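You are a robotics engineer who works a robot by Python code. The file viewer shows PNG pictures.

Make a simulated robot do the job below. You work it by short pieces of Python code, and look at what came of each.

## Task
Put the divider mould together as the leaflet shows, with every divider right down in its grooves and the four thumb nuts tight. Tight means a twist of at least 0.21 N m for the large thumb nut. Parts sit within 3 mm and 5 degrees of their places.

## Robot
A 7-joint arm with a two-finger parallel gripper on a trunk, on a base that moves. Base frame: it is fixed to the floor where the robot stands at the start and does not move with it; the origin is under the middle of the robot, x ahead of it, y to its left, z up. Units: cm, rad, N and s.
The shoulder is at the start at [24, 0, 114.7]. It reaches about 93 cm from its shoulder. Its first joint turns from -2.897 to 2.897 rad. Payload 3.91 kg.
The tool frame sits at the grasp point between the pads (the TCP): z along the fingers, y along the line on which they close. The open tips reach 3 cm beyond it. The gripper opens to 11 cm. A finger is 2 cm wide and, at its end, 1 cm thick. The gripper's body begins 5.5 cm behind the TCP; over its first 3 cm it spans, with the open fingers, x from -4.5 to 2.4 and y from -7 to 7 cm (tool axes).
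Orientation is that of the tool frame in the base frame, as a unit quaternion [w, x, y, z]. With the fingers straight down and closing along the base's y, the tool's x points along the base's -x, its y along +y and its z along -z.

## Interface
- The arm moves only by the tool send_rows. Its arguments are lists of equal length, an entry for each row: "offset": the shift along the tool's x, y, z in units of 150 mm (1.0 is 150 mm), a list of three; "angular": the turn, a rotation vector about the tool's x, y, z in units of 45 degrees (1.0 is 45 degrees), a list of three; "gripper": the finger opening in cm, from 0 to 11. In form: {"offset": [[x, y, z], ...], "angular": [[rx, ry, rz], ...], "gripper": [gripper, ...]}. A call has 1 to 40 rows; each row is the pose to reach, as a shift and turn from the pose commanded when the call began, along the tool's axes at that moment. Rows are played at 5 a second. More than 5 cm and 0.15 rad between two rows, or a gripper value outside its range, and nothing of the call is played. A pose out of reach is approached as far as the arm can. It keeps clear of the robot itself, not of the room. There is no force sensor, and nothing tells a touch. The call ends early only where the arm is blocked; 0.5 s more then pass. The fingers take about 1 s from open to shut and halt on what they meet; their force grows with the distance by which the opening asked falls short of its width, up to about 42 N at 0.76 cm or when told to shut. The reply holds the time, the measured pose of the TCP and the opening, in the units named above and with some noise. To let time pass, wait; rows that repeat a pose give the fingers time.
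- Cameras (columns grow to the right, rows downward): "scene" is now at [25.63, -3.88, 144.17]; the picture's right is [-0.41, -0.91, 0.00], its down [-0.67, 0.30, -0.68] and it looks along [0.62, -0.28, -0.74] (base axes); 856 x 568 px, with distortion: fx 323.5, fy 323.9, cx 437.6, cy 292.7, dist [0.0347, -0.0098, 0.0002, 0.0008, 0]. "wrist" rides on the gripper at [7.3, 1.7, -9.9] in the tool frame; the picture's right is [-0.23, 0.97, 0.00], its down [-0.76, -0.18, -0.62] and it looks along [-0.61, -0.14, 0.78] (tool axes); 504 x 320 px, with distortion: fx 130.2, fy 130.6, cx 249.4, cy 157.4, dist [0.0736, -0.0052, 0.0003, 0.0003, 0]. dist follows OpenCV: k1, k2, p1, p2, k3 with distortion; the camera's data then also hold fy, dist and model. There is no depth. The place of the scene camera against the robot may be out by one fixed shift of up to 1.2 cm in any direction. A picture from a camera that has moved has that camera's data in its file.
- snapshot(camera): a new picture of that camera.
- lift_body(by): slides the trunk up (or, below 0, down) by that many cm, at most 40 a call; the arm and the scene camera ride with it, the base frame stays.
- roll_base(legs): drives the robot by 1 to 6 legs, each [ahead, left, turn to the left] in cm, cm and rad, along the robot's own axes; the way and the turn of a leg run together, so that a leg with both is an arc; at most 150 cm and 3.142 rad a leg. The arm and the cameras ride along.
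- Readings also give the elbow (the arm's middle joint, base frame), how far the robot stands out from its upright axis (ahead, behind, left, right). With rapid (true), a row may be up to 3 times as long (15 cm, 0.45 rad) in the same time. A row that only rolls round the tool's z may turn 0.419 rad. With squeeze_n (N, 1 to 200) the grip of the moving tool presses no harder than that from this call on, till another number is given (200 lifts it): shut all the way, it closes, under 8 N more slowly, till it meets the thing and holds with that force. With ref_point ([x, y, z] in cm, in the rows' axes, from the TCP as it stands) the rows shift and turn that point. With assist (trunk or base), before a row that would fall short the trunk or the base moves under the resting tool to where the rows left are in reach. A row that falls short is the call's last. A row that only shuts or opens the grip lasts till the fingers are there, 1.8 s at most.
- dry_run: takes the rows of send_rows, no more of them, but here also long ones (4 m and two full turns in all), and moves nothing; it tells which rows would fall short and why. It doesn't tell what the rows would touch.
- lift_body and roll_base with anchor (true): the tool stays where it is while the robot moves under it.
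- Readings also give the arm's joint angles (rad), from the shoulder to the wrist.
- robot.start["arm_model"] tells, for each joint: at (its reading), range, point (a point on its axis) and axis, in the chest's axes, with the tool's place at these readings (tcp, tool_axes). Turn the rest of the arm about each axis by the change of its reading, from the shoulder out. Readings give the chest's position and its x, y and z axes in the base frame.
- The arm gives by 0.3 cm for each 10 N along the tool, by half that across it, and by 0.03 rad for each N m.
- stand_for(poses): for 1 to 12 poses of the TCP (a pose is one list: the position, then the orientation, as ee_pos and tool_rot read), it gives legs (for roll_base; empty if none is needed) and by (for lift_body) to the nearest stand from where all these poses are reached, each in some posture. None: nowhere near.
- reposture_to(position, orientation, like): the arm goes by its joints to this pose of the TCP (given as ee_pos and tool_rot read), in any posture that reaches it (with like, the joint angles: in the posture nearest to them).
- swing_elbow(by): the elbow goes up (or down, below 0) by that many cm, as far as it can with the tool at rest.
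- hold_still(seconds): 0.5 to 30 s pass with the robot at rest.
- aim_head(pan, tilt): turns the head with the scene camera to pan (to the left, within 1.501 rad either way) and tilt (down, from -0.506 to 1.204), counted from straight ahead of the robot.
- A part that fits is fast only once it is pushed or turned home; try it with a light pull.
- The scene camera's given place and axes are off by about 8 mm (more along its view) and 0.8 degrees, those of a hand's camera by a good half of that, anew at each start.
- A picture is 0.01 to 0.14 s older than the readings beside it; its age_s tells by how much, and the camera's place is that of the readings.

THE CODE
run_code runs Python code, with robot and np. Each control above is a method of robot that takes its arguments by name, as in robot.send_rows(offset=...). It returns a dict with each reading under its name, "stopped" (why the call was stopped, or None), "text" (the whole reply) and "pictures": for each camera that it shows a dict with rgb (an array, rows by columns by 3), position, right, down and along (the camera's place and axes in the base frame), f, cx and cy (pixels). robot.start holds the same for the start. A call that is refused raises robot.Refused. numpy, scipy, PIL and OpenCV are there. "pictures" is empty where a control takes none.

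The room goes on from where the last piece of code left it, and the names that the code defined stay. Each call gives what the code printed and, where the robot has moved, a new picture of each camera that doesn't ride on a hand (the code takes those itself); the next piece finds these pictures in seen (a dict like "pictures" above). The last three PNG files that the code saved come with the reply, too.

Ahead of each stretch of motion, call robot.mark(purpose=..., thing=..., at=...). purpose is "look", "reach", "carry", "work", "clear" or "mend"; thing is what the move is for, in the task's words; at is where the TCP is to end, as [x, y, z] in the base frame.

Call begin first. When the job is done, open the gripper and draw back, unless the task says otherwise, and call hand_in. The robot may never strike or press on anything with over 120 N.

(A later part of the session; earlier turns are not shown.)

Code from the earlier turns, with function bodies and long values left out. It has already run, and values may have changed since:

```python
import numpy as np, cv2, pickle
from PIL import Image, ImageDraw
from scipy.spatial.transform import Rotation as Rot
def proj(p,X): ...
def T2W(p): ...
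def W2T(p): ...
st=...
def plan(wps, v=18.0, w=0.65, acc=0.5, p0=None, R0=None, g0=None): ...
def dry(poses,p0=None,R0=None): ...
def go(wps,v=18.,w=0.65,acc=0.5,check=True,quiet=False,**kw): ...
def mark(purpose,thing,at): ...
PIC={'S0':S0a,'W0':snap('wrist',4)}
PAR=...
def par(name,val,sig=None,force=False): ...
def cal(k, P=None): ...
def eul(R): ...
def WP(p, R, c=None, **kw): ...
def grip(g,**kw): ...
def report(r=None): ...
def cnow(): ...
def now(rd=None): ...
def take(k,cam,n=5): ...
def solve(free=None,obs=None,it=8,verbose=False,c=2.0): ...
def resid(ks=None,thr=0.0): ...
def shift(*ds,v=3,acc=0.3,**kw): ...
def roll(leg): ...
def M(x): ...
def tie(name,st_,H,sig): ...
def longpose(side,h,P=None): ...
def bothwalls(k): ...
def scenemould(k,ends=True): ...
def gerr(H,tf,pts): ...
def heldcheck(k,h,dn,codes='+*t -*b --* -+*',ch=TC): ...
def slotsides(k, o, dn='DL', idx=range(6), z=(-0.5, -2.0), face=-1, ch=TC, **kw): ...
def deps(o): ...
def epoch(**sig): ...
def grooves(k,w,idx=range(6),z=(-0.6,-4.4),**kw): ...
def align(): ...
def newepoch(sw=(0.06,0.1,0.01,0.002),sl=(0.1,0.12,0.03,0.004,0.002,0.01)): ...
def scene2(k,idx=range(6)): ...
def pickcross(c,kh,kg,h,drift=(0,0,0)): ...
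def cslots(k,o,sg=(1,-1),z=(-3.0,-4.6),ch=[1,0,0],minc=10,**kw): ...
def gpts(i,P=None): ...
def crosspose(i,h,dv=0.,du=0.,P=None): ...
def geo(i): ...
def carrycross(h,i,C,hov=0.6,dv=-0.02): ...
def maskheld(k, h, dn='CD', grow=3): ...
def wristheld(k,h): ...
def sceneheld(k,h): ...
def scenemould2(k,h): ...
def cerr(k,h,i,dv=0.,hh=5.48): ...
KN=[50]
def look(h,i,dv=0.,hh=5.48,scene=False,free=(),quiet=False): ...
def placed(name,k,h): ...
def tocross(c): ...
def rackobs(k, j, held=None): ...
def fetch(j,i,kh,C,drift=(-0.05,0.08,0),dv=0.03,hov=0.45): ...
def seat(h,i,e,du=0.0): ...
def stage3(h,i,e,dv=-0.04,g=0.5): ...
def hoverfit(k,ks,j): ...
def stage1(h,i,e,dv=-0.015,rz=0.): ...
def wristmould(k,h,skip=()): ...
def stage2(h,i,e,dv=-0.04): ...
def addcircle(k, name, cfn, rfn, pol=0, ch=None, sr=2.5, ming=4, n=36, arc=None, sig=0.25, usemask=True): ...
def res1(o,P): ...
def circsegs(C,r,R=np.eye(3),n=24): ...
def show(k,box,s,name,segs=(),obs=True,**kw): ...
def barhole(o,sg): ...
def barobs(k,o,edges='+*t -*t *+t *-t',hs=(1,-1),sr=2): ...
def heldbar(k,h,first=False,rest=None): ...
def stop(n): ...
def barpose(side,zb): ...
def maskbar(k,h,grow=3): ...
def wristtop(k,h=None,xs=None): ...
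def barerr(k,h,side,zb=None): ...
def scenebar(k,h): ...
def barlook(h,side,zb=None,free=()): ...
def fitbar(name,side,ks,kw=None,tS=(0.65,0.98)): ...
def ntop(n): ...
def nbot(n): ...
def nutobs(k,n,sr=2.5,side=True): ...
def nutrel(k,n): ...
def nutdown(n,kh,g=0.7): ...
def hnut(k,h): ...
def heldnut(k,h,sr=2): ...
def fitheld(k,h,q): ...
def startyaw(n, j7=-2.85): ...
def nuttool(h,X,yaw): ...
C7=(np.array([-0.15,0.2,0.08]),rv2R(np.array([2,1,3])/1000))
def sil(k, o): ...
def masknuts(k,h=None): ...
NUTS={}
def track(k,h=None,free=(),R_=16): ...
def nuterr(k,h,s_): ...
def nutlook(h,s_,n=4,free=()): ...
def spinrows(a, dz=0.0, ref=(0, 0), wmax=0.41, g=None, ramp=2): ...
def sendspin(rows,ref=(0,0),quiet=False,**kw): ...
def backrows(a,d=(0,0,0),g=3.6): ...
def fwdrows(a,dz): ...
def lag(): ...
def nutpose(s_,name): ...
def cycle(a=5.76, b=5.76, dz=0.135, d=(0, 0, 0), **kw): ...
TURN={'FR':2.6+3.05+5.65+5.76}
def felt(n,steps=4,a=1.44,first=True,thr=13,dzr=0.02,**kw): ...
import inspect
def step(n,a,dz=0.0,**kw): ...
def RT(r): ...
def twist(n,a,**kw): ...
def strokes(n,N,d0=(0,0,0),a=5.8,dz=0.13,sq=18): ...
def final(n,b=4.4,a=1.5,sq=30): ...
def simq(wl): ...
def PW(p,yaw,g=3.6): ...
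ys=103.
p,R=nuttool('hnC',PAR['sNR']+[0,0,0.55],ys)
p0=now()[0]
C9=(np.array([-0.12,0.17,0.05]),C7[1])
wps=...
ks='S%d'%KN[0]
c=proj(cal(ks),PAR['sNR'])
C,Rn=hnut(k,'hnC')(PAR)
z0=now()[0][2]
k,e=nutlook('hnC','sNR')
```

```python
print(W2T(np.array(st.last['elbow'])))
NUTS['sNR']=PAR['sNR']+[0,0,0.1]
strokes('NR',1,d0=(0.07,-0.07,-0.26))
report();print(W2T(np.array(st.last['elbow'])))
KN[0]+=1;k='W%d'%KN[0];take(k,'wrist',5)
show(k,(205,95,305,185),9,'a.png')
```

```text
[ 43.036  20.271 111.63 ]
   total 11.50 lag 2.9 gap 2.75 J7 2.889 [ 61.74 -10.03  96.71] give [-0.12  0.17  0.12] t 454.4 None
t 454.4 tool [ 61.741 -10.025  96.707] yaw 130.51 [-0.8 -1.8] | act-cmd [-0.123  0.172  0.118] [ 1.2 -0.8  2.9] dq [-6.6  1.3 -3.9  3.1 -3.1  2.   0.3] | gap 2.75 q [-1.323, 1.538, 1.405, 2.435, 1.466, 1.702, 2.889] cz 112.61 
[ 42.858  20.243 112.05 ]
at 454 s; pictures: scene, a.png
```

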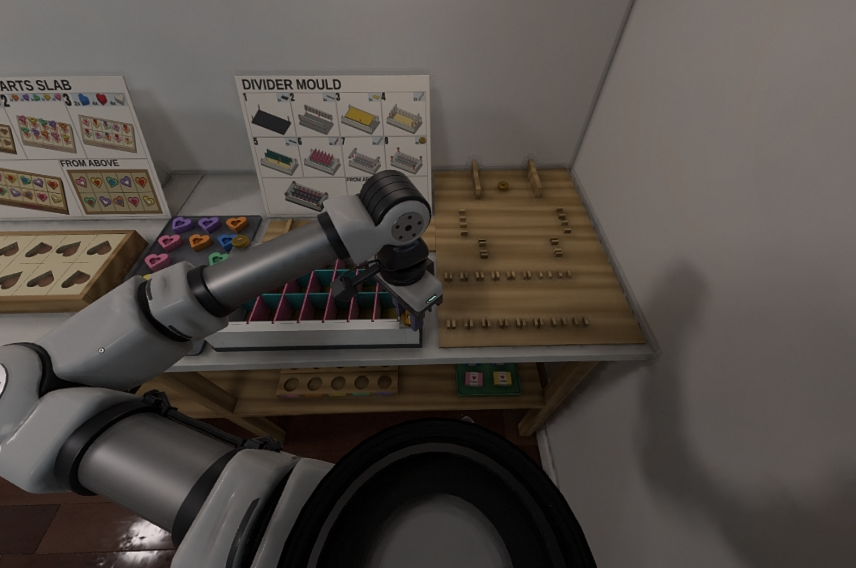

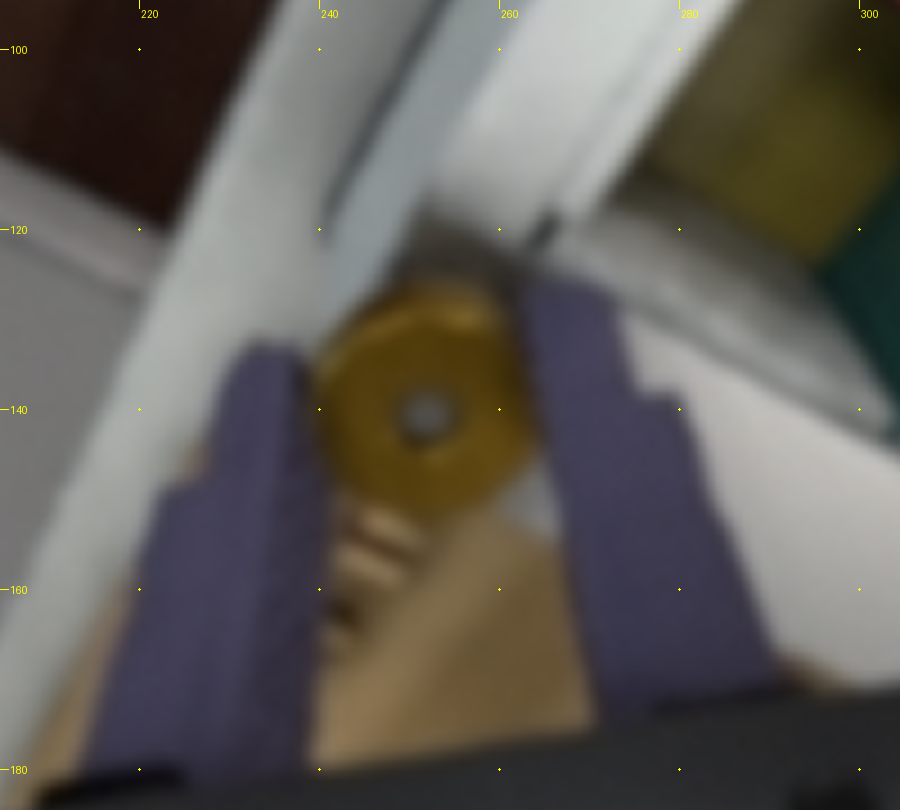

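```python
strokes('NR',3)
report();print(W2T(np.array(st.last['elbow'])))
KN[0]+=1;k='W%d'%KN[0];take(k,'wrist',5)
show(k,(205,95,305,185),9,'a.png')
```

```text
total 17.30 lag 4.4 gap 2.75 J7 2.871 [ 61.68 -10.    96.58] give [-0.18  0.2   0.12] t 463.0 None
   total 23.10 lag -0.9 gap 2.75 J7 2.892 [ 61.82 -10.14  96.5 ] give [-0.04  0.06  0.17] t 472.0 None
   total 28.90 lag 4.8 gap 2.91 J7 2.869 [ 61.76 -10.08  96.32] give [-0.1   0.12  0.13] t 481.0 None
t 481.0 tool [ 61.76  -10.08   96.324] yaw 131.30 [ 7.6 -4.4] | act-cmd [-0.104  0.118  0.126] [ 9.6 -3.4  4.8] dq [-1.1  5.9 -2.6  5.   0.9  3.9 -8.4] | gap 2.91 q [-1.319, 1.55, 1.422, 2.438, 1.477, 1.688, 2.869] cz 112.6 
[ 43.194  20.488 112.55 ]
at 481 s; pictures: scene, a.png
```

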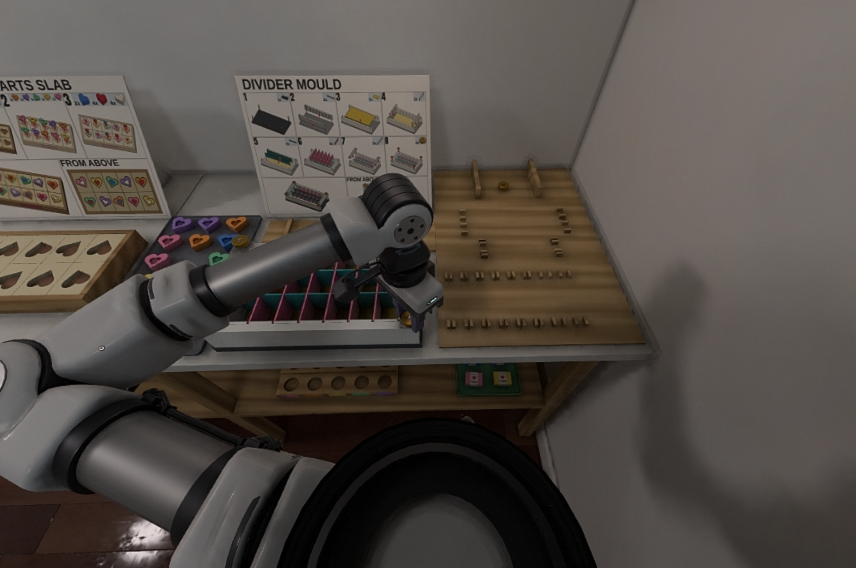

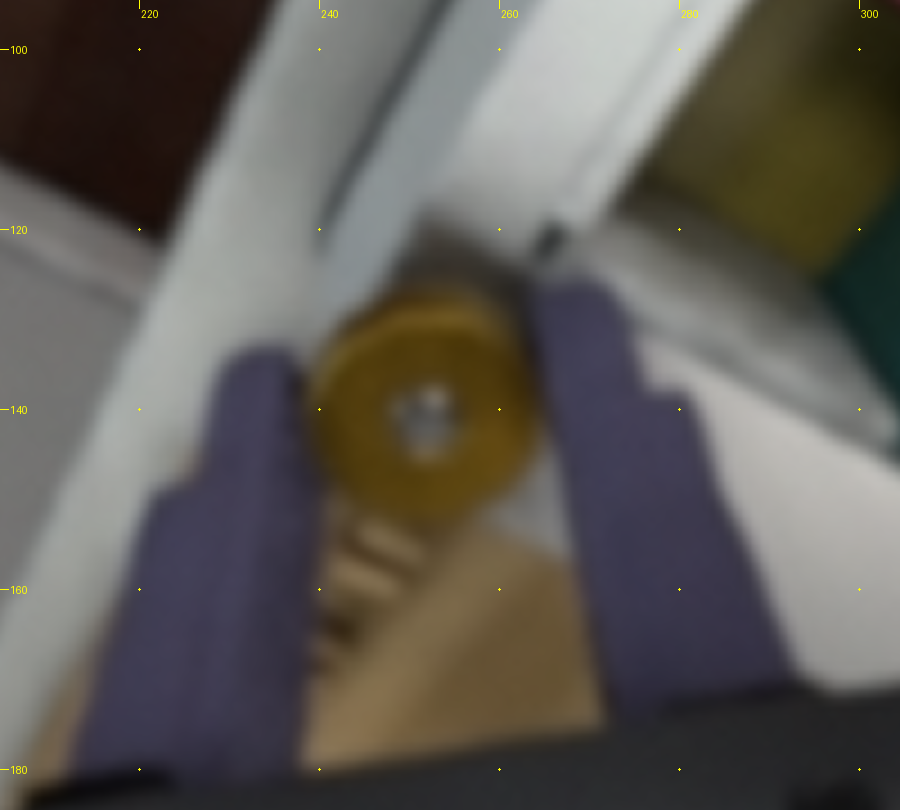

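```python
final('NR',b=5.2,a=0.8,sq=35)
for i in range(4):
    if lag()>17: break
    twist('NR',0.27)
```

```text
total 29.70 lag 3.6 gap 2.83 J7 -1.491 [ 61.75 -10.02  96.31] give [-0.11  0.17  0.13] t 486.8 None
   total 29.97 lag 5.6 gap 2.74 dJ7 261 mrad z 96.35 give [-0.17  0.15  0.17] t 487.7
   total 30.24 lag 16.6 gap 2.89 dJ7 258 mrad z 96.37 give [-0.03  0.13  0.19] t 488.4
   total 30.51 lag 8.3 gap 2.88 dJ7 276 mrad z 96.33 give [-0.04  0.15  0.15] t 489.0
   total 30.78 lag 11.2 gap 2.69 dJ7 265 mrad z 96.32 give [-0.1   0.19  0.14] t 489.6
at 490 s; pictures: scene
```

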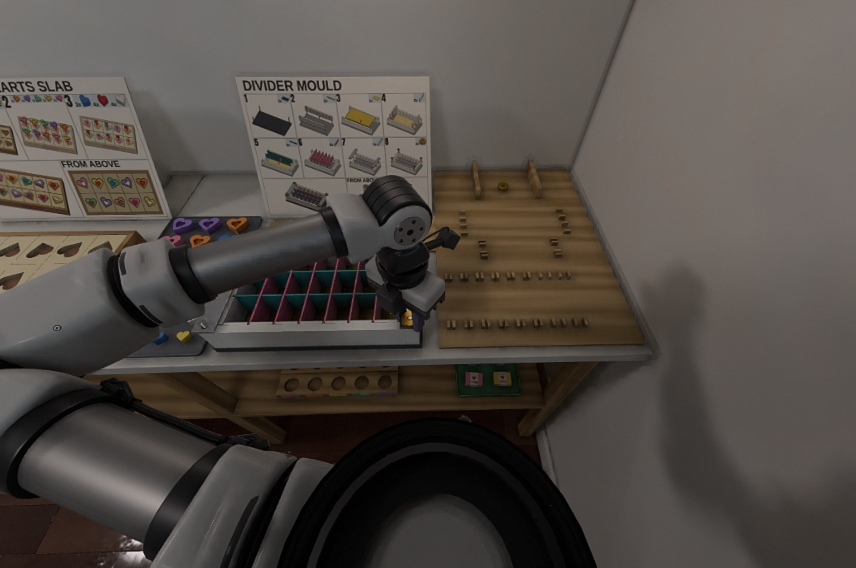

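```python
NUTS['sNR']=np.array([PAR['sNR'][0],PAR['sNR'][1],94.22])
r=st.last
print(r['robot x, y, heading'],r['stands out'],W2T(np.array(list(r['robot x, y, heading'][:2])+[0])))
print(robot.start['stands out'] if 'stands out' in robot.start else None)
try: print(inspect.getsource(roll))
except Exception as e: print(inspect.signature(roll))
D_=PAR['nD']
def pose7(p,yaw):
    w=WP(p,yaw,C9);q=Rot.from_matrix(w['R']).as_quat();return list(map(float,w['p']))+[float(q[3]),float(q[0]),float(q[1]),float(q[2])]
print(robot.stand_for(poses=[pose7([D_[0],D_[1],88.9],90),pose7([D_[0],D_[1],97],90),pose7(PAR['sNL']+[0,0,2],166)])['text'])
seenS=[(e[2]['robot x, y, heading'],e[2]['t']) for e in st.log]
u=[];[u.append(s) for s in seenS if not u or np.abs(np.array(s[0])-u[-1][0]).max()>1];print(u)
KN[0]+=1;k='W%d'%KN[0];take(k,'wrist',3);Image.fromarray(np.clip(PIC[k]['rgb']*1.5,0,255).astype(np.uint8)).resize((1008,640)).save('a.png')
Image.fromarray(np.clip(PIC['W148']['rgb']*1.5,0,255).astype(np.uint8)).resize((1008,640)).save('b.png')
```

```text
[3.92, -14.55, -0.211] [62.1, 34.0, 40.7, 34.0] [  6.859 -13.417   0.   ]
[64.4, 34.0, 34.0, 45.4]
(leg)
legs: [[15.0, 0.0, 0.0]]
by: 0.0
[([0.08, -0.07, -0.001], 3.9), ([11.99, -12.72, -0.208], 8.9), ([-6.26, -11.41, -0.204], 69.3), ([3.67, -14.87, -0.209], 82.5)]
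at 490 s; pictures: scene, a.png, b.png
```

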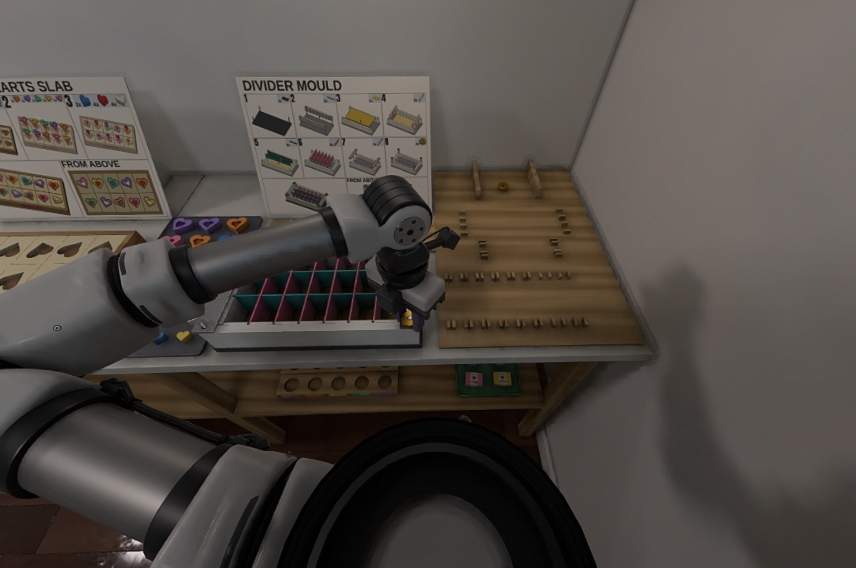

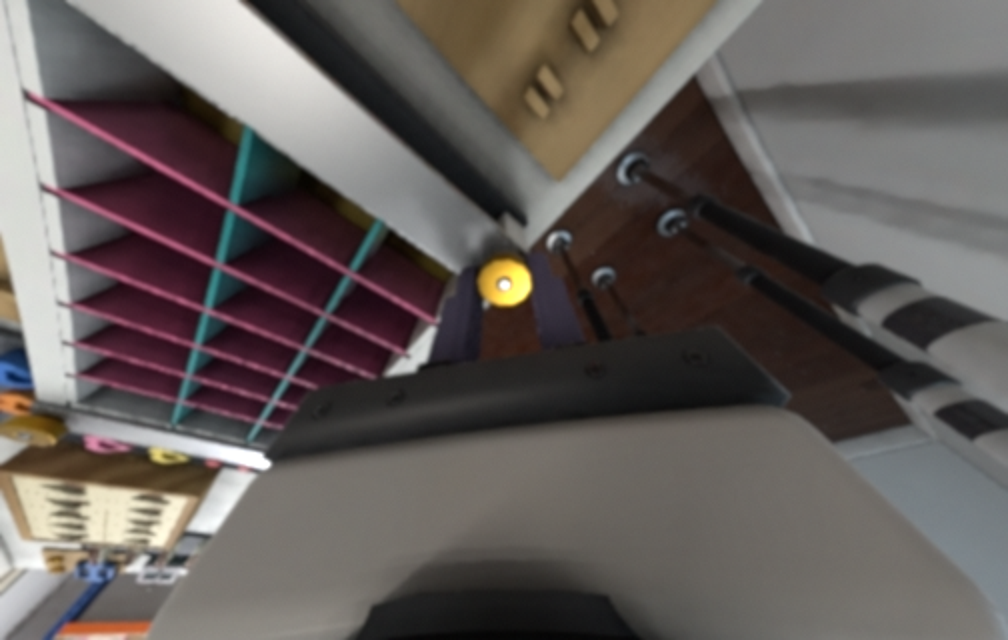

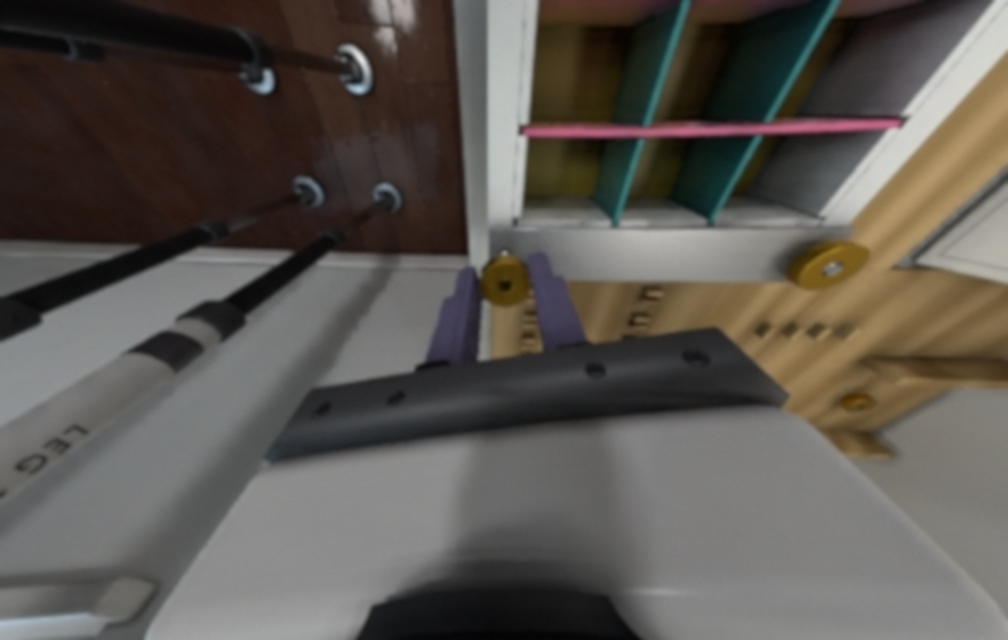

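```python
p0=now()[0];y0=eul(now()[1])[0]
mark('clear','thumb nut',T2W([p0[0]+3,p0[1]-3,101.0]))
grip(4.0,quiet=True)
go([WP([p0[0],p0[1],98.8],y0,C9,g=4.5),WP([p0[0]+3,p0[1]-3,101.5],y0+15,C9)],v=12,w=0.7)
mark('reach','thumb nut',T2W([D_[0],D_[1],88.9]))
roll([12.5,0,0])
KN[0]+=1;ks='S%d'%KN[0];take(ks,'scene',6)
print(st.stand,PAR['ch%d'%st.stand])
segs=sum([circsegs(c_,1.45,np.eye(3)) for c_ in list(NUTS.values())+[PAR['nD']]],[])+circsegs(PAR['sNL'],0.3,np.eye(3))
show(ks,(150,130,600,430),2.4,'a.png',segs=segs,obs=False,gain=1.6)
```

```text
t 492.0 tool [ 64.741 -13.114 101.475] yaw -23.11 [5.4 1.4] | act-cmd [-0.138  0.062  0.025] [7.4 2.4 2.9] dq [ 0.2  4.5  0.1  2.5 -2.1  3.8 -5.5] | gap 4.51 q [-1.211, 1.812, 1.389, 2.318, 1.272, 1.543, -0.721] cz 112.86 
None [15.38, -17.41, -0.21] 493.7
t 493.7 tool [ 76.906 -13.097 101.485] yaw -23.11 [3.6 0.6] | act-cmd [-0.122  0.093  0.035] [5.6 1.6 2.9] dq [-1.6  3.4 -0.6  2.5 -1.7  3.1 -3.8] | gap 4.51 q [-1.213, 1.812, 1.389, 2.318, 1.272, 1.541, -0.719] cz 112.78 
shoulder [ 42.787 -13.593 112.94 ]
4 [ 0.038  0.051 -0.017 -0.    -0.    -0.   ]
at 494 s; pictures: scene, a.png
```

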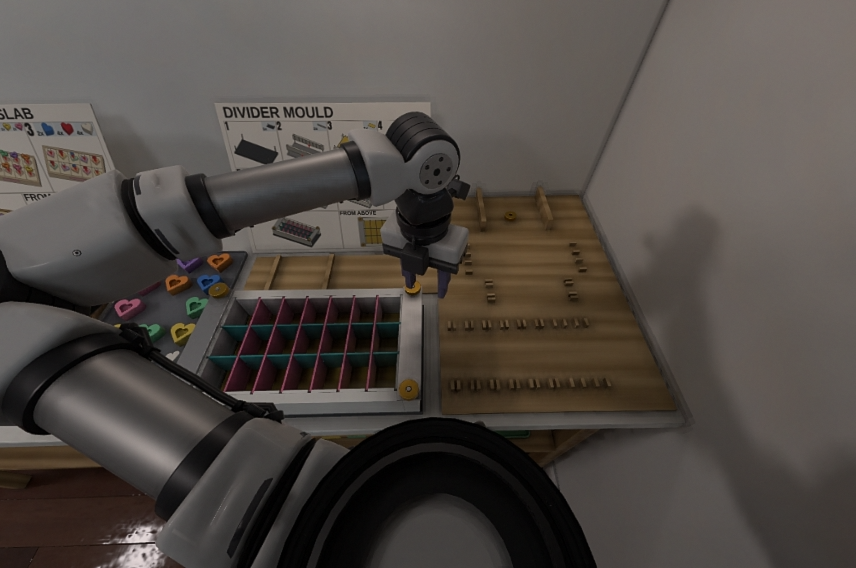

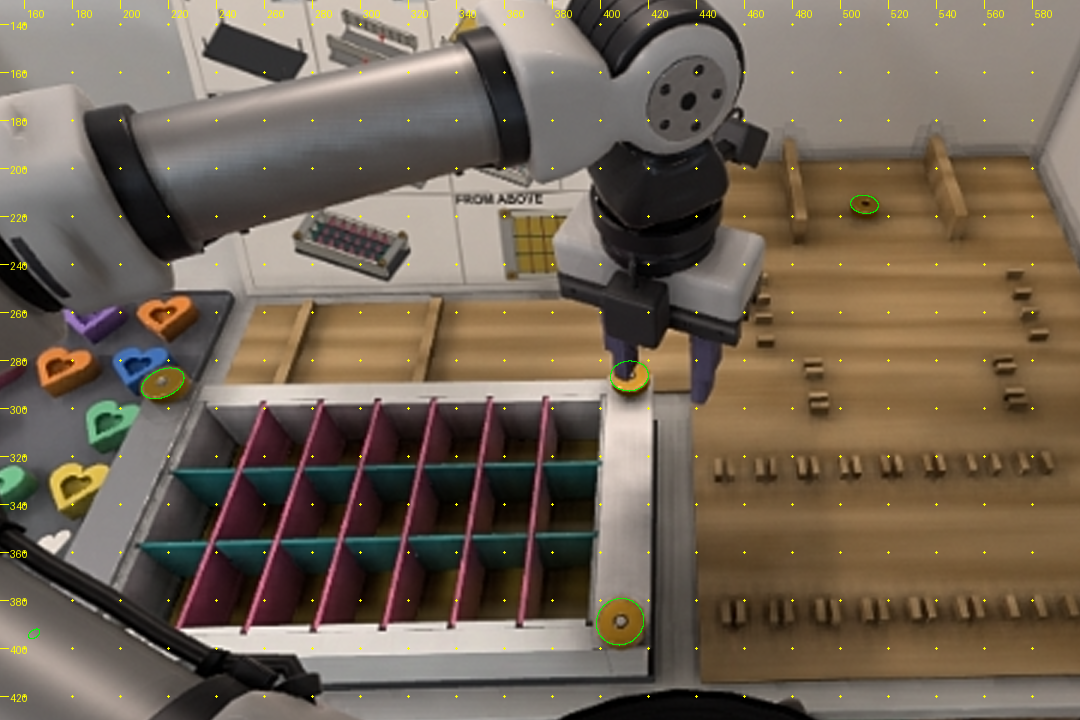

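```python
wps=[WP([90,-25,100.5],35,C9,g=4.5),WP([D_[0]-3,D_[1]+0.5,96.5],85,C9),WP([D_[0],D_[1],93.5],90,C9),WP([D_[0],D_[1],91.1],90,C9,v=8)]
d_=dry(plan(wps,v=20,w=0.72));print(d_)
r=go(wps,v=20,w=0.72)
KN[0]+=1;kh='W%d'%KN[0];take(kh,'wrist',5)
par('nD',PAR['nD'],[0.3,0.3,0.03],force=True)
for it in range(2): print(nutobs(kh,'nD',sr=4-1.5*it));solve(free=['nD','d'+kh])
print(PAR['nD'],nutrel(kh,'nD'));resid([kh])
c=proj(cal(kh),PAR['nD']);show(kh,(int(c[0])-60,int(c[1])-45,int(c[0])+60,int(c[1])+50),8,'a.png')
```

```text
every row is in reach
t 497.8 tool [108.355 -34.232  90.735] yaw 89.87 [ 7.4 -0.2] | act-cmd [ 0.08   0.331 -0.315] [9.4 0.8 0.8] dq [ 0.8 -3.5  5.9 -5.1  4.3  1.6  3.2] | gap 4.51 q [-0.087, 1.684, 1.894, 0.834, 1.272, 1.417, -2.274] cz 112.86 
[18, 12, 16]
[18, 12, 16]
[108.271 -34.469  86.979] [-0.267 -0.081  3.743]
W157 nDrim[0.07] nDrim2[0.17] nDhole[-0.22]
at 498 s; pictures: scene, a.png
```

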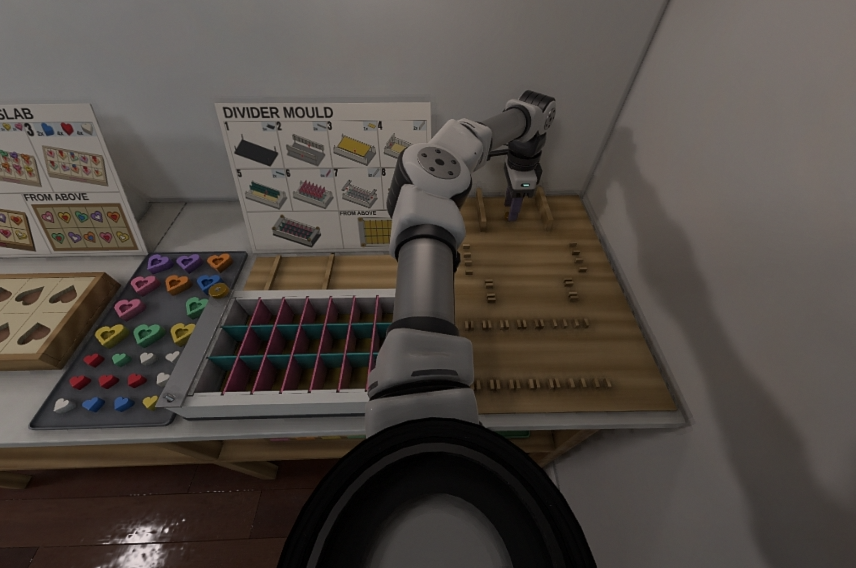

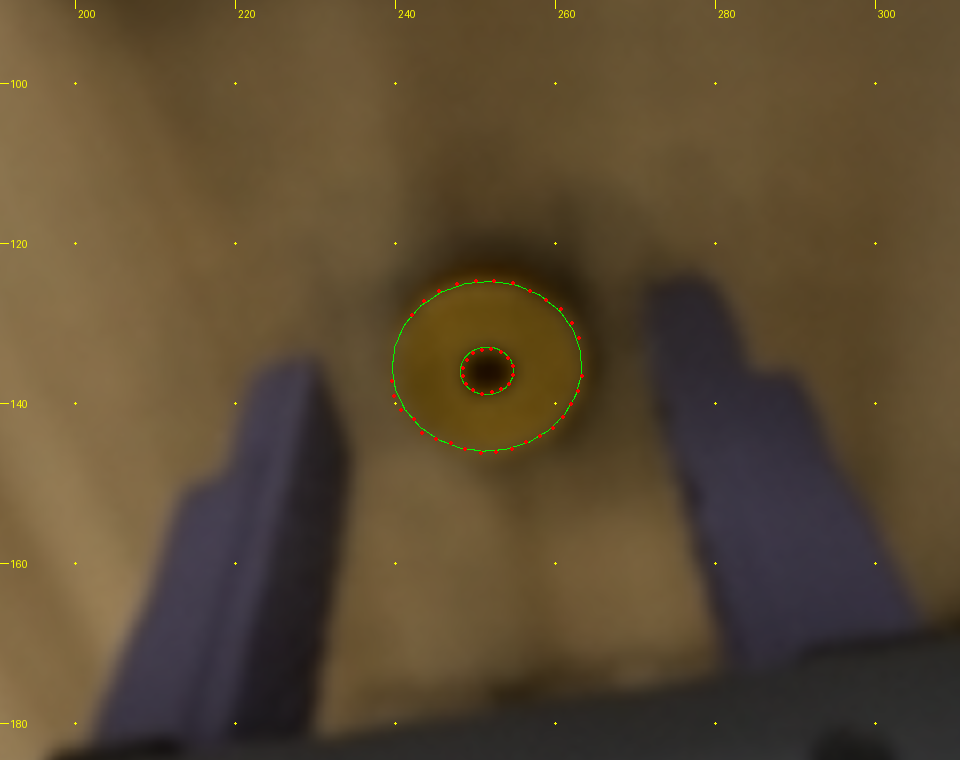

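```python
k,q=nutdown('nD',kh)
if abs(q[0])<0.2 and abs(q[1])<0.3 and q[2]<2.25:
    grip(0,squeeze_n=25)
    KN[0]+=1;k='W%d'%KN[0];take(k,'wrist',5)
    fitheld(k,'hnD',q)
    show(k,(205,95,305,185),9,'a.png')
print(startyaw('sNL'))
KN[0]+=1;ks='S%d'%KN[0];take(ks,'scene',8)
c=proj(cal(ks),PAR['sNL']);print(c)
a=show(ks,(int(c[0])-25,int(c[1])-20,int(c[0])+35,int(c[1])+25),15,'b.png',segs=circsegs(PAR['sNL'],0.3,np.eye(3))+circsegs(PAR['sNL']-[0,0,1.68],0.4,np.eye(3)),obs=False,gain=1.8)
```

```text
W158 nut in tool [-0.122 -0.007  2.004]
t 500.2 tool [108.262 -34.391  89.004] yaw 89.86 [ 5.9 -0.9] | act-cmd [ 0.043  0.34  -0.221] [7.9 0.1 0.6] dq [-2.  -1.5  4.8 -0.   3.7  0.7  1.2] | gap 2.89 q [-0.084, 1.66, 1.902, 0.834, 1.283, 1.393, -2.278] cz 112.86 
hnD [-0.167  0.001  2.   ]
W159 hnDrim[0.1] hnDhole[0.24]
(np.float64(171.62259169541358), array([-2.128,  1.984,  1.68 ,  2.051,  1.242,  1.293, -1.423]))
[163.555 394.272]
at 500 s; pictures: scene, a.png, b.png
```

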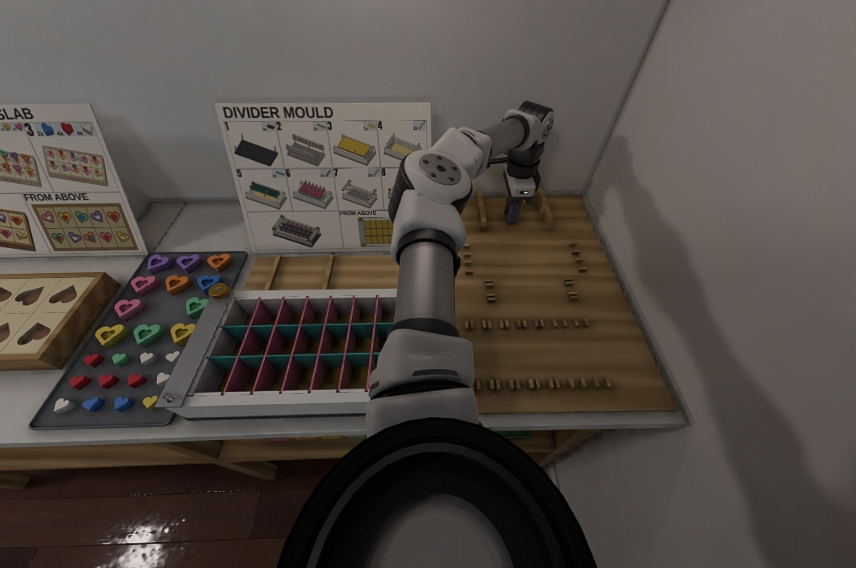

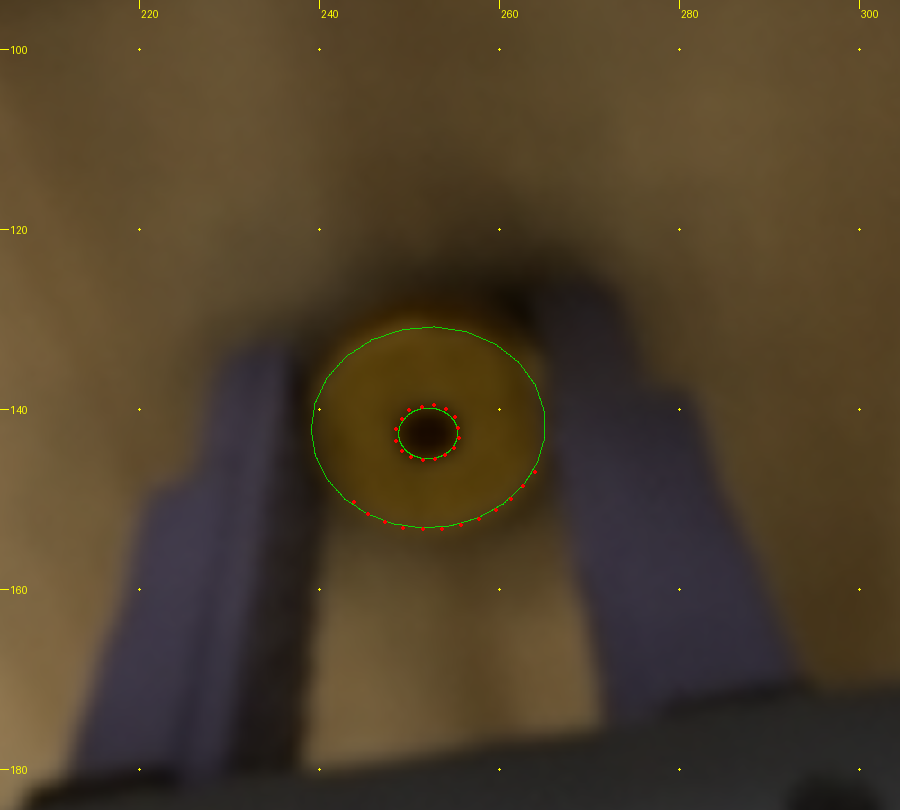

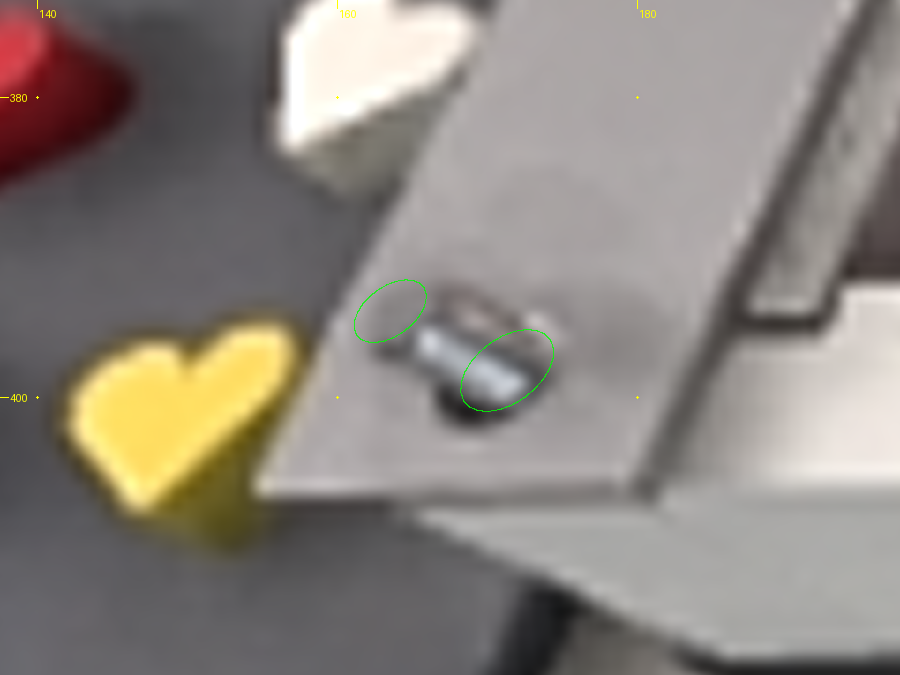

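```python
ys=169.
p,R=nuttool('hnD',PAR['sNL']+[0,0,0.55],ys);p0=now()[0]
C10=(np.array([-0.22,0.1,0.12]),C7[1])
wps=[WP([p0[0]-0.3,p0[1],93.0],90,C9),WP([100,-29,99],95,C9),WP([80,-4,101.2],125,C9),WP([p[0]+3,p[1]-5,100.2],162,C10),WP(p+[0,-0.2,1.1],ys,C10),WP(p,ys,C10,v=4)]
ps=plan(wps,v=22,w=0.7);print(len(ps))
d1=dry(ps);print(d1)
d2=dry(ps[::4]+[PW(p-[0,0,2],ys)]+[PW(p-[0,0,2],ys-a) for a in np.linspace(20,325,16)]);print(d2)
if 'every row' in str(d1) and 'every row' in str(d2):
    mark('carry','thumb nut',T2W(p-[0,0,1.5]))
    r=go(wps,v=22,w=0.7)
    k,e=nutlook('hnD','sNL')
    resid([k])
    show(k,(100,10,400,230),3,'a.png',segs=circsegs(PAR['sNL'],0.3,np.eye(3))+circsegs(PAR['sNL']-[0,0,1.68],0.4,np.eye(3)))
```

```text
23
would fall short: row 19 (row 19: the arm would meet the robot's body; short by 2.2 cm and 0.052 rad; another posture of the arm reaches the last pose; with assist the robot looks for a place from which the rows are in reach)
would fall short: row 6, 7, 8, 9, 10, 11, 12, 13, 14, 15, 16, 17, 18, 19, 20, 21, 22, 23 (row 6: the arm would meet the robot's body; short by 7.6 cm and 0.175 rad; another posture of the arm reaches the last pose; with assist the robot looks for a place from which the rows are in reach)
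at 500 s; pictures: scene
```

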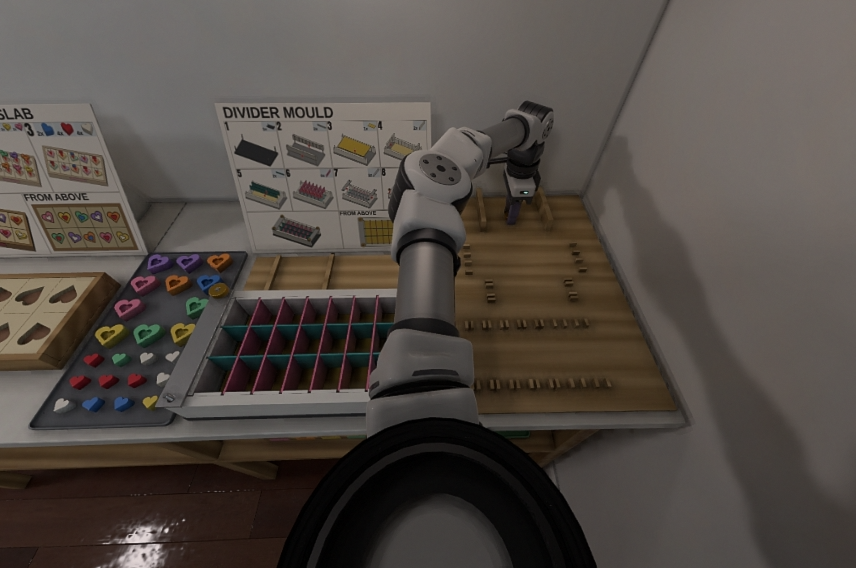

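```python
B_=16.
sh=np.array([B_,0,0])
ps=[PW([p0[0]-0.3,p0[1],93.0],90,0),PW([103,-30,100.5],95,0),PW(np.array([75,-4,101.2])+sh,120,0),PW(p+sh+[0,0,1.2],155,0),PW(p+sh-[0,0,2],155,0)]+[PW(p+sh-[0,0,2],155-a,0) for a in np.linspace(20,325,16)]
print(dry(ps))
simq([([103,-30,100.5],95),(np.array([75,-4,101.2])+sh,120),(p+sh,155)])
```

```text
every row is in reach
[103.  -30.  100.5] 95 [-0.34  1.89  1.81  1.23  1.19  1.47 -2.5 ]
[ 91.   -4.  101.2] 120 [-1.11  2.04  1.72  1.82  1.13  1.33 -2.71]
[78.3 24.8 98.4] 155 [-1.65  2.01  1.82  1.71  1.15  1.29 -2.65]
at 500 s; pictures: scene
```

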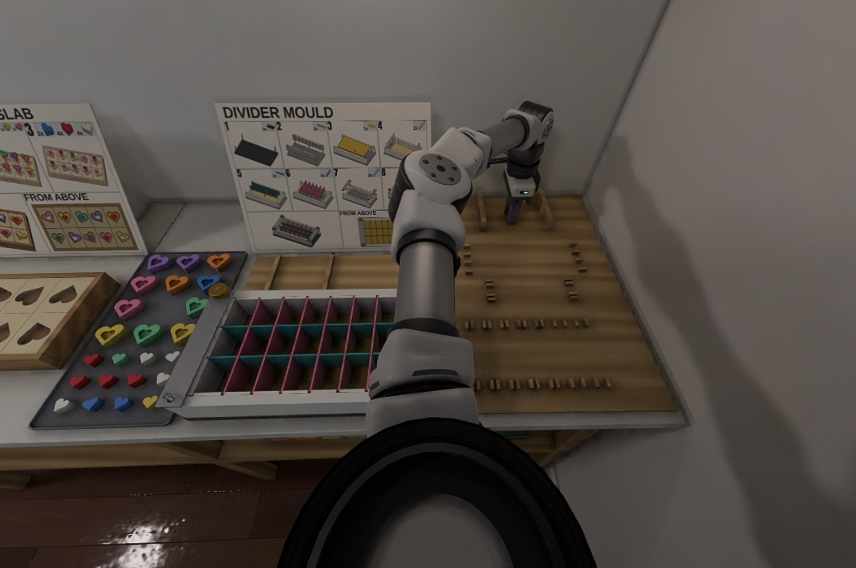

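```python
mark('carry','thumb nut',T2W(p-[0,0,1.5]))
go([WP([p0[0]-0.2,p0[1],93.0],90,C9),WP([103,-30,100.5],98,C9)],v=18,w=0.7)
roll([-B_,0,0])
ys=float(startyaw('sNL',j7=-2.84)[0]);print(ys)
p,R=nuttool('hnD',PAR['sNL']+[0,0,0.6],ys)
C10=(np.array([-0.25,0.12,0.12]),C7[1])
wps=[WP([75,-4,101.0],125,C10),WP([p[0]+2,p[1]-5,100.1],ys-6,C10),WP(p+[0,-0.2,1.1],ys,C10),WP(p,ys,C10,v=4)]
d1=dry(plan(wps,v=22,w=0.7));print(d1)
if 'every row' in str(d1):
    r=go(wps,v=22,w=0.7)
    k,e=nutlook('hnD','sNL')
    resid([k])
    show(k,(100,10,400,230),3,'a.png',segs=circsegs(PAR['sNL'],0.3,np.eye(3))+circsegs(PAR['sNL']-[0,0,1.68],0.4,np.eye(3)))
```

```text
t 501.9 tool [103.155 -30.059 100.449] yaw 97.92 [7.9 2.1] | act-cmd [ 0.035  0.111 -0.001] [9.9 3.1 1.6] dq [ 5.   1.   4.5 -6.7  1.1  8.5  0.8] | gap 2.89 q [-0.326, 1.892, 1.815, 1.22, 1.187, 1.471, -2.543] cz 112.86 
None [0.16, -14.0, -0.21] 503.6
t 503.6 tool [ 87.25  -30.001 100.542] yaw 97.90 [ 8.  -2.4] | act-cmd [-0.001  0.158  0.092] [10.  -1.4  1.2] dq [ 1.2  4.   3.4  0.2  2.8  5.  -1.8] | gap 2.89 q [-0.33, 1.894, 1.813, 1.227, 1.19, 1.468, -2.546] cz 112.89 
shoulder [ 27.02  -13.581 112.94 ]
163.72964985656012
every row is in reach
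t 508.2 tool [62.46  24.727 98.906] yaw 163.39 [ 4.7 -0.1] | act-cmd [-0.078  0.053  0.529] [ 6.7  0.9 -3. ] dq [-3.   8.8 -6.6  1.5 -2.4  5.7  2.8] | gap 2.89 q [-1.679, 1.918, 1.709, 1.714, 1.246, 1.393, -2.834] cz 112.74 
   W161 nut bottom - stud tip [ 0.165 -0.042  0.989] dW [-0.006  0.011 -0.02 ] give z 0.53
W161 wn-*t[0.03] wn+*t[0.09] ln+*t[0.25] x4-*t[0.06] bL-*t[-0.07]
at 508 s; pictures: scene, a.png
```

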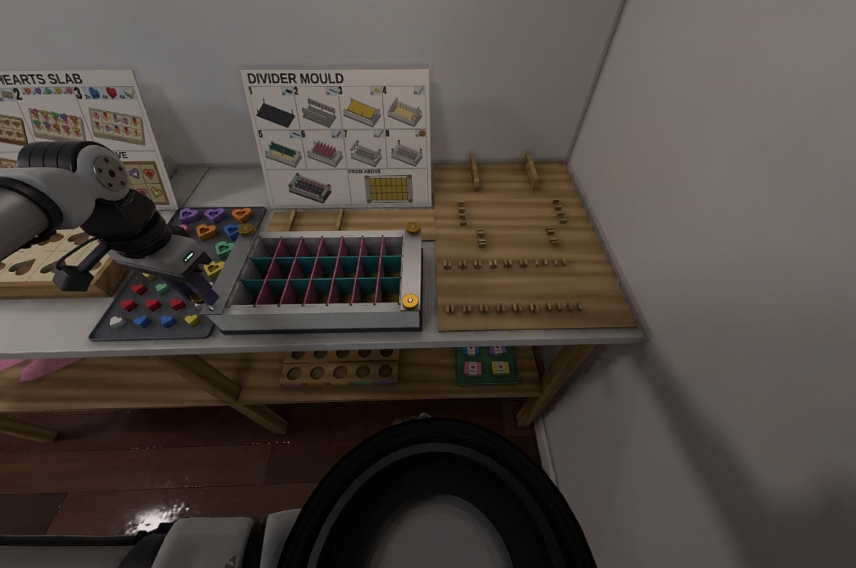

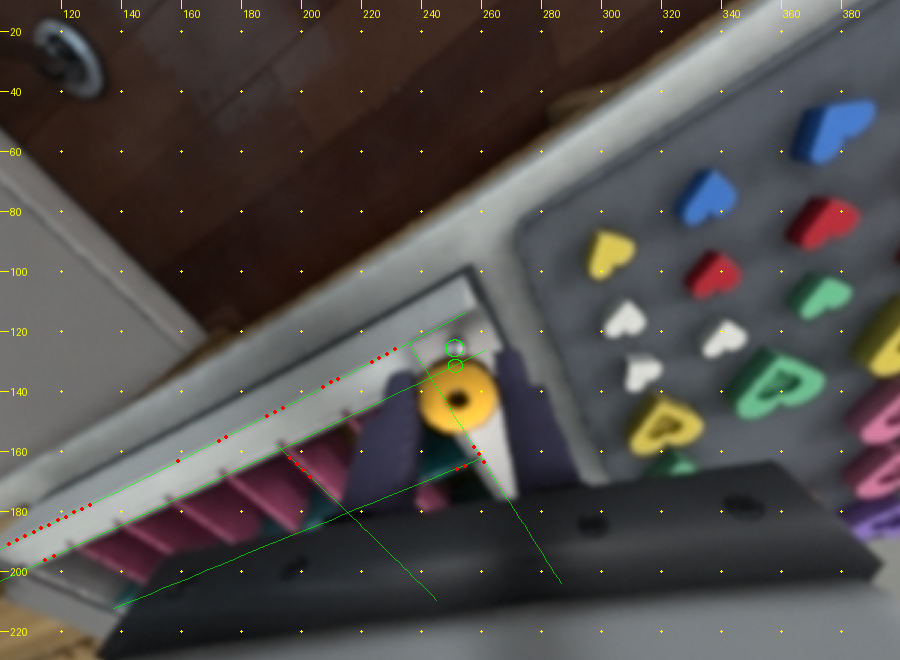

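```python
show(k,(225,105,280,160),16,'b.png',segs=circsegs(PAR['sNL']-[0,0,1.68],0.4,np.eye(3)),obs=False)
shift([-0.04,0.0,-0.42],v=2.2)
k,e=nutlook('hnD','sNL')
resid([k])
show(k,(205,95,305,185),9,'a.png',segs=circsegs(hnut(k,'hnD')(PAR)[0],1.45,np.eye(3))+circsegs(PAR['sNL']-[0,0,1.68],0.4,np.eye(3)))
```

```text
t 508.9 tool [62.628 24.692 98.574] yaw 163.38 [ 3.6 -0.5] | act-cmd [0.129 0.017 0.617] [ 5.6  0.5 -3.2] dq [ 2.3  8.7 -7.3 -3.9 -4.4  7.7  2.8] | gap 2.89 q [-1.674, 1.913, 1.714, 1.712, 1.25, 1.389, -2.836] cz 112.74 
   W162 nut bottom - stud tip [ 0.257 -0.063  0.63 ] dW [-0.082  0.029 -0.047] give z 0.62
W162 wn-*t[-0.02] wn+*t[0.02] ln+*t[0.37] x4-*t[0.11] bL-*t[-0.12]
at 509 s; pictures: scene, b.png, a.png
```

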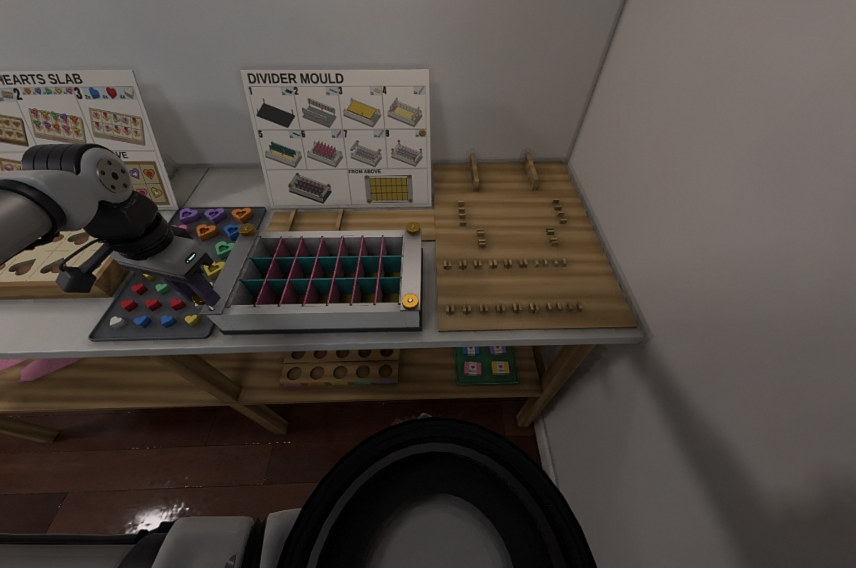

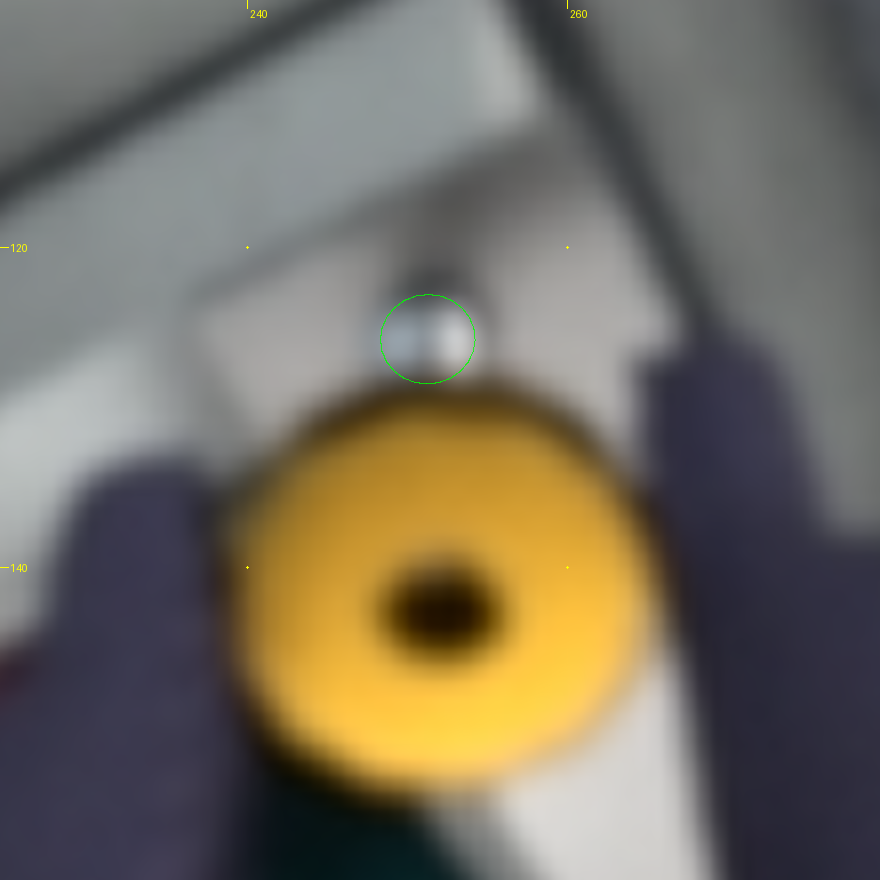

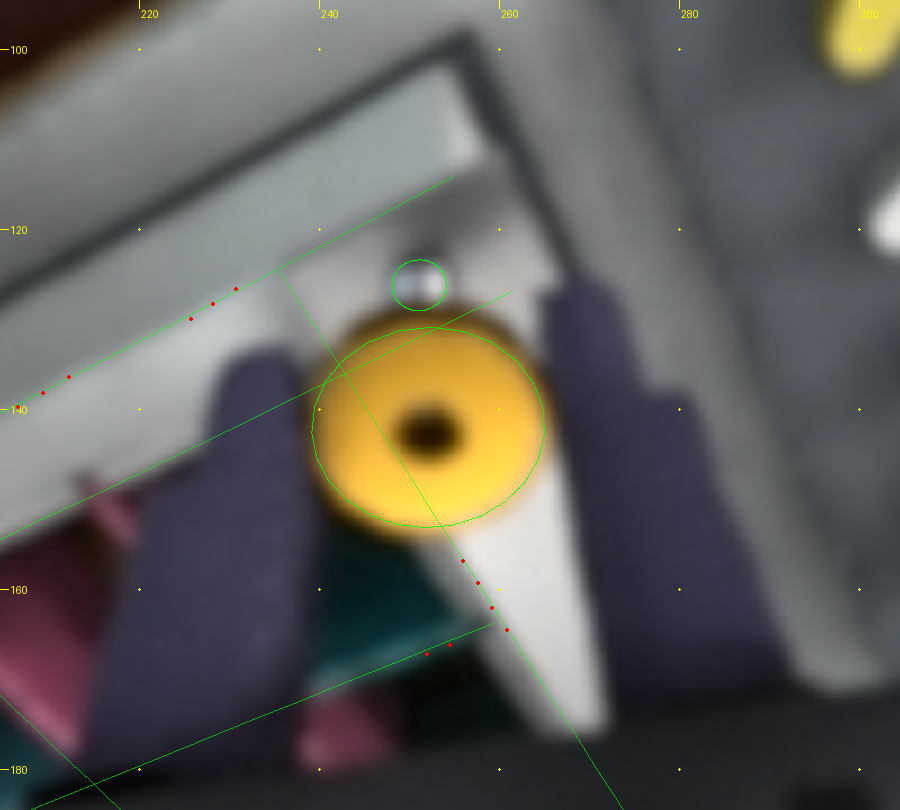

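```python
for p_,R_,r in st.log[-8:]:
    print(r['t'],W2T(np.array(r['ee_pos'])-p_).round(2),r['joint angles'],np.round(r['chest position'],2),np.round(r['chest axes'],3).ravel(),W2T(np.array(r['elbow'])).round(1),r['robot x, y, heading'])
print(st.last['text'])
```

```text
490.4 [-0.22  0.11  0.03] [-1.342, 1.709, 1.489, 2.436, 1.421, 1.52, -0.422] [ 17.36 -17.67 112.86] [ 0.978 -0.208  0.     0.208  0.978  0.     0.     0.     1.   ] [ 42.   19.9 118. ] [3.92, -14.56, -0.211]
492.0 [-0.15  0.05 -0.06] [-1.211, 1.812, 1.389, 2.318, 1.272, 1.543, -0.721] [ 17.36 -17.67 112.86] [ 0.978 -0.208  0.     0.208  0.978  0.     0.     0.     1.   ] [ 46.4  17.7 122.1] [3.92, -14.56, -0.211]
497.8 [-0.03  0.27 -0.4 ] [-0.087, 1.684, 1.894, 0.834, 1.272, 1.417, -2.274] [ 29.44 -20.18 112.86] [ 0.978 -0.208  0.     0.208  0.978  0.     0.     0.     1.   ] [ 79.  -13.8 115.8] [15.42, -17.42, -0.21]
499.1 [ 0.1   0.45 -0.18] [-0.084, 1.66, 1.902, 0.834, 1.283, 1.393, -2.278] [ 29.44 -20.18 112.86] [ 0.978 -0.208  0.     0.208  0.978  0.     0.     0.     1.   ] [ 79.  -13.8 115. ] [15.42, -17.42, -0.21]
500.2 [ 0.1   0.44 -0.2 ] [-0.084, 1.66, 1.902, 0.834, 1.283, 1.393, -2.278] [ 29.44 -20.18 112.86] [ 0.978 -0.208  0.     0.208  0.978  0.     0.     0.     1.   ] [ 79.2 -14.2 115.1] [15.42, -17.42, -0.21]
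501.9 [ 0.01  0.14 -0.17] [-0.326, 1.892, 1.815, 1.22, 1.187, 1.471, -2.543] [ 29.44 -20.19 112.86] [ 0.978 -0.208  0.     0.208  0.978  0.     0.     0.     1.   ] [ 76.5  -5.6 123.5] [15.42, -17.42, -0.21]
508.2 [-0.01  0.    0.43] [-1.679, 1.918, 1.709, 1.714, 1.246, 1.393, -2.834] [ 13.79 -16.88 112.74] [ 0.978 -0.208  0.     0.208  0.978  0.     0.     0.     1.   ] [ 27.   20.5 124.7] [0.11, -13.99, -0.21]
508.9 [ 0.09 -0.02  0.55] [-1.674, 1.913, 1.714, 1.712, 1.25, 1.389, -2.836] [ 13.8  -16.87 112.74] [ 0.978 -0.208 -0.     0.208  0.978 -0.     0.     0.     1.   ] [ 26.9  20.8 124.3] [0.24, -14.14, -0.209]
t: 508.9
ee_pos: [66.35, 11.1, 98.51]
tool_rot: [0.0, 0.247, 0.969, 0.002]
finger_gap: 2.89
joint angles: [-1.674, 1.913, 1.714, 1.712, 1.25, 1.389, -2.836]
elbow: [30.68, 14.73, 124.29]
joints allow a turn about the tool's z of: [5.76, -0.175]
trunk travel left (down, up): [-64.4, 3.9]
robot x, y, heading: [0.24, -14.14, -0.209]
stands out: [64.3, 34.0, 44.3, 34.0]
chest position: [13.8, -16.87, 112.74]
chest axes: [[0.9781, -0.2083, -0.0001], [0.2083, 0.9781, -0.0001], [0.0001, 0.0, 1.0]]
head pan, tilt: [-0.03, 0.92]
at 509 s; pictures: none, as the robot has not moved
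```

```python
shift([-0.2,0.04,-0.25],v=1.5)
k,e=nutlook('hnD','sNL')
resid([k])
show(k,(205,95,305,185),9,'a.png',segs=circsegs(hnut(k,'hnD')(PAR)[0],1.45,np.eye(3))+circsegs(PAR['sNL']-[0,0,1.68],0.4,np.eye(3)))
```

```text
t 509.8 tool [62.355 24.811 98.17 ] yaw 163.42 [ 4.9 -2. ] | act-cmd [0.057 0.096 0.462] [ 6.9 -1.  -2.3] dq [-0.1  7.1 -5.4 -1.7 -1.   3.9  2.5] | gap 2.89 q [-1.681, 1.909, 1.719, 1.719, 1.257, 1.381, -2.836] cz 112.74 
   W163 nut bottom - stud tip [0.042 0.057 0.264] dW [-0.031  0.025 -0.008] give z 0.46
W163 wn-*t[-0.06] wn+*t[-0.03] x4-*t[0.03] bL-*t[-0.06]
at 510 s; pictures: scene, a.png
```

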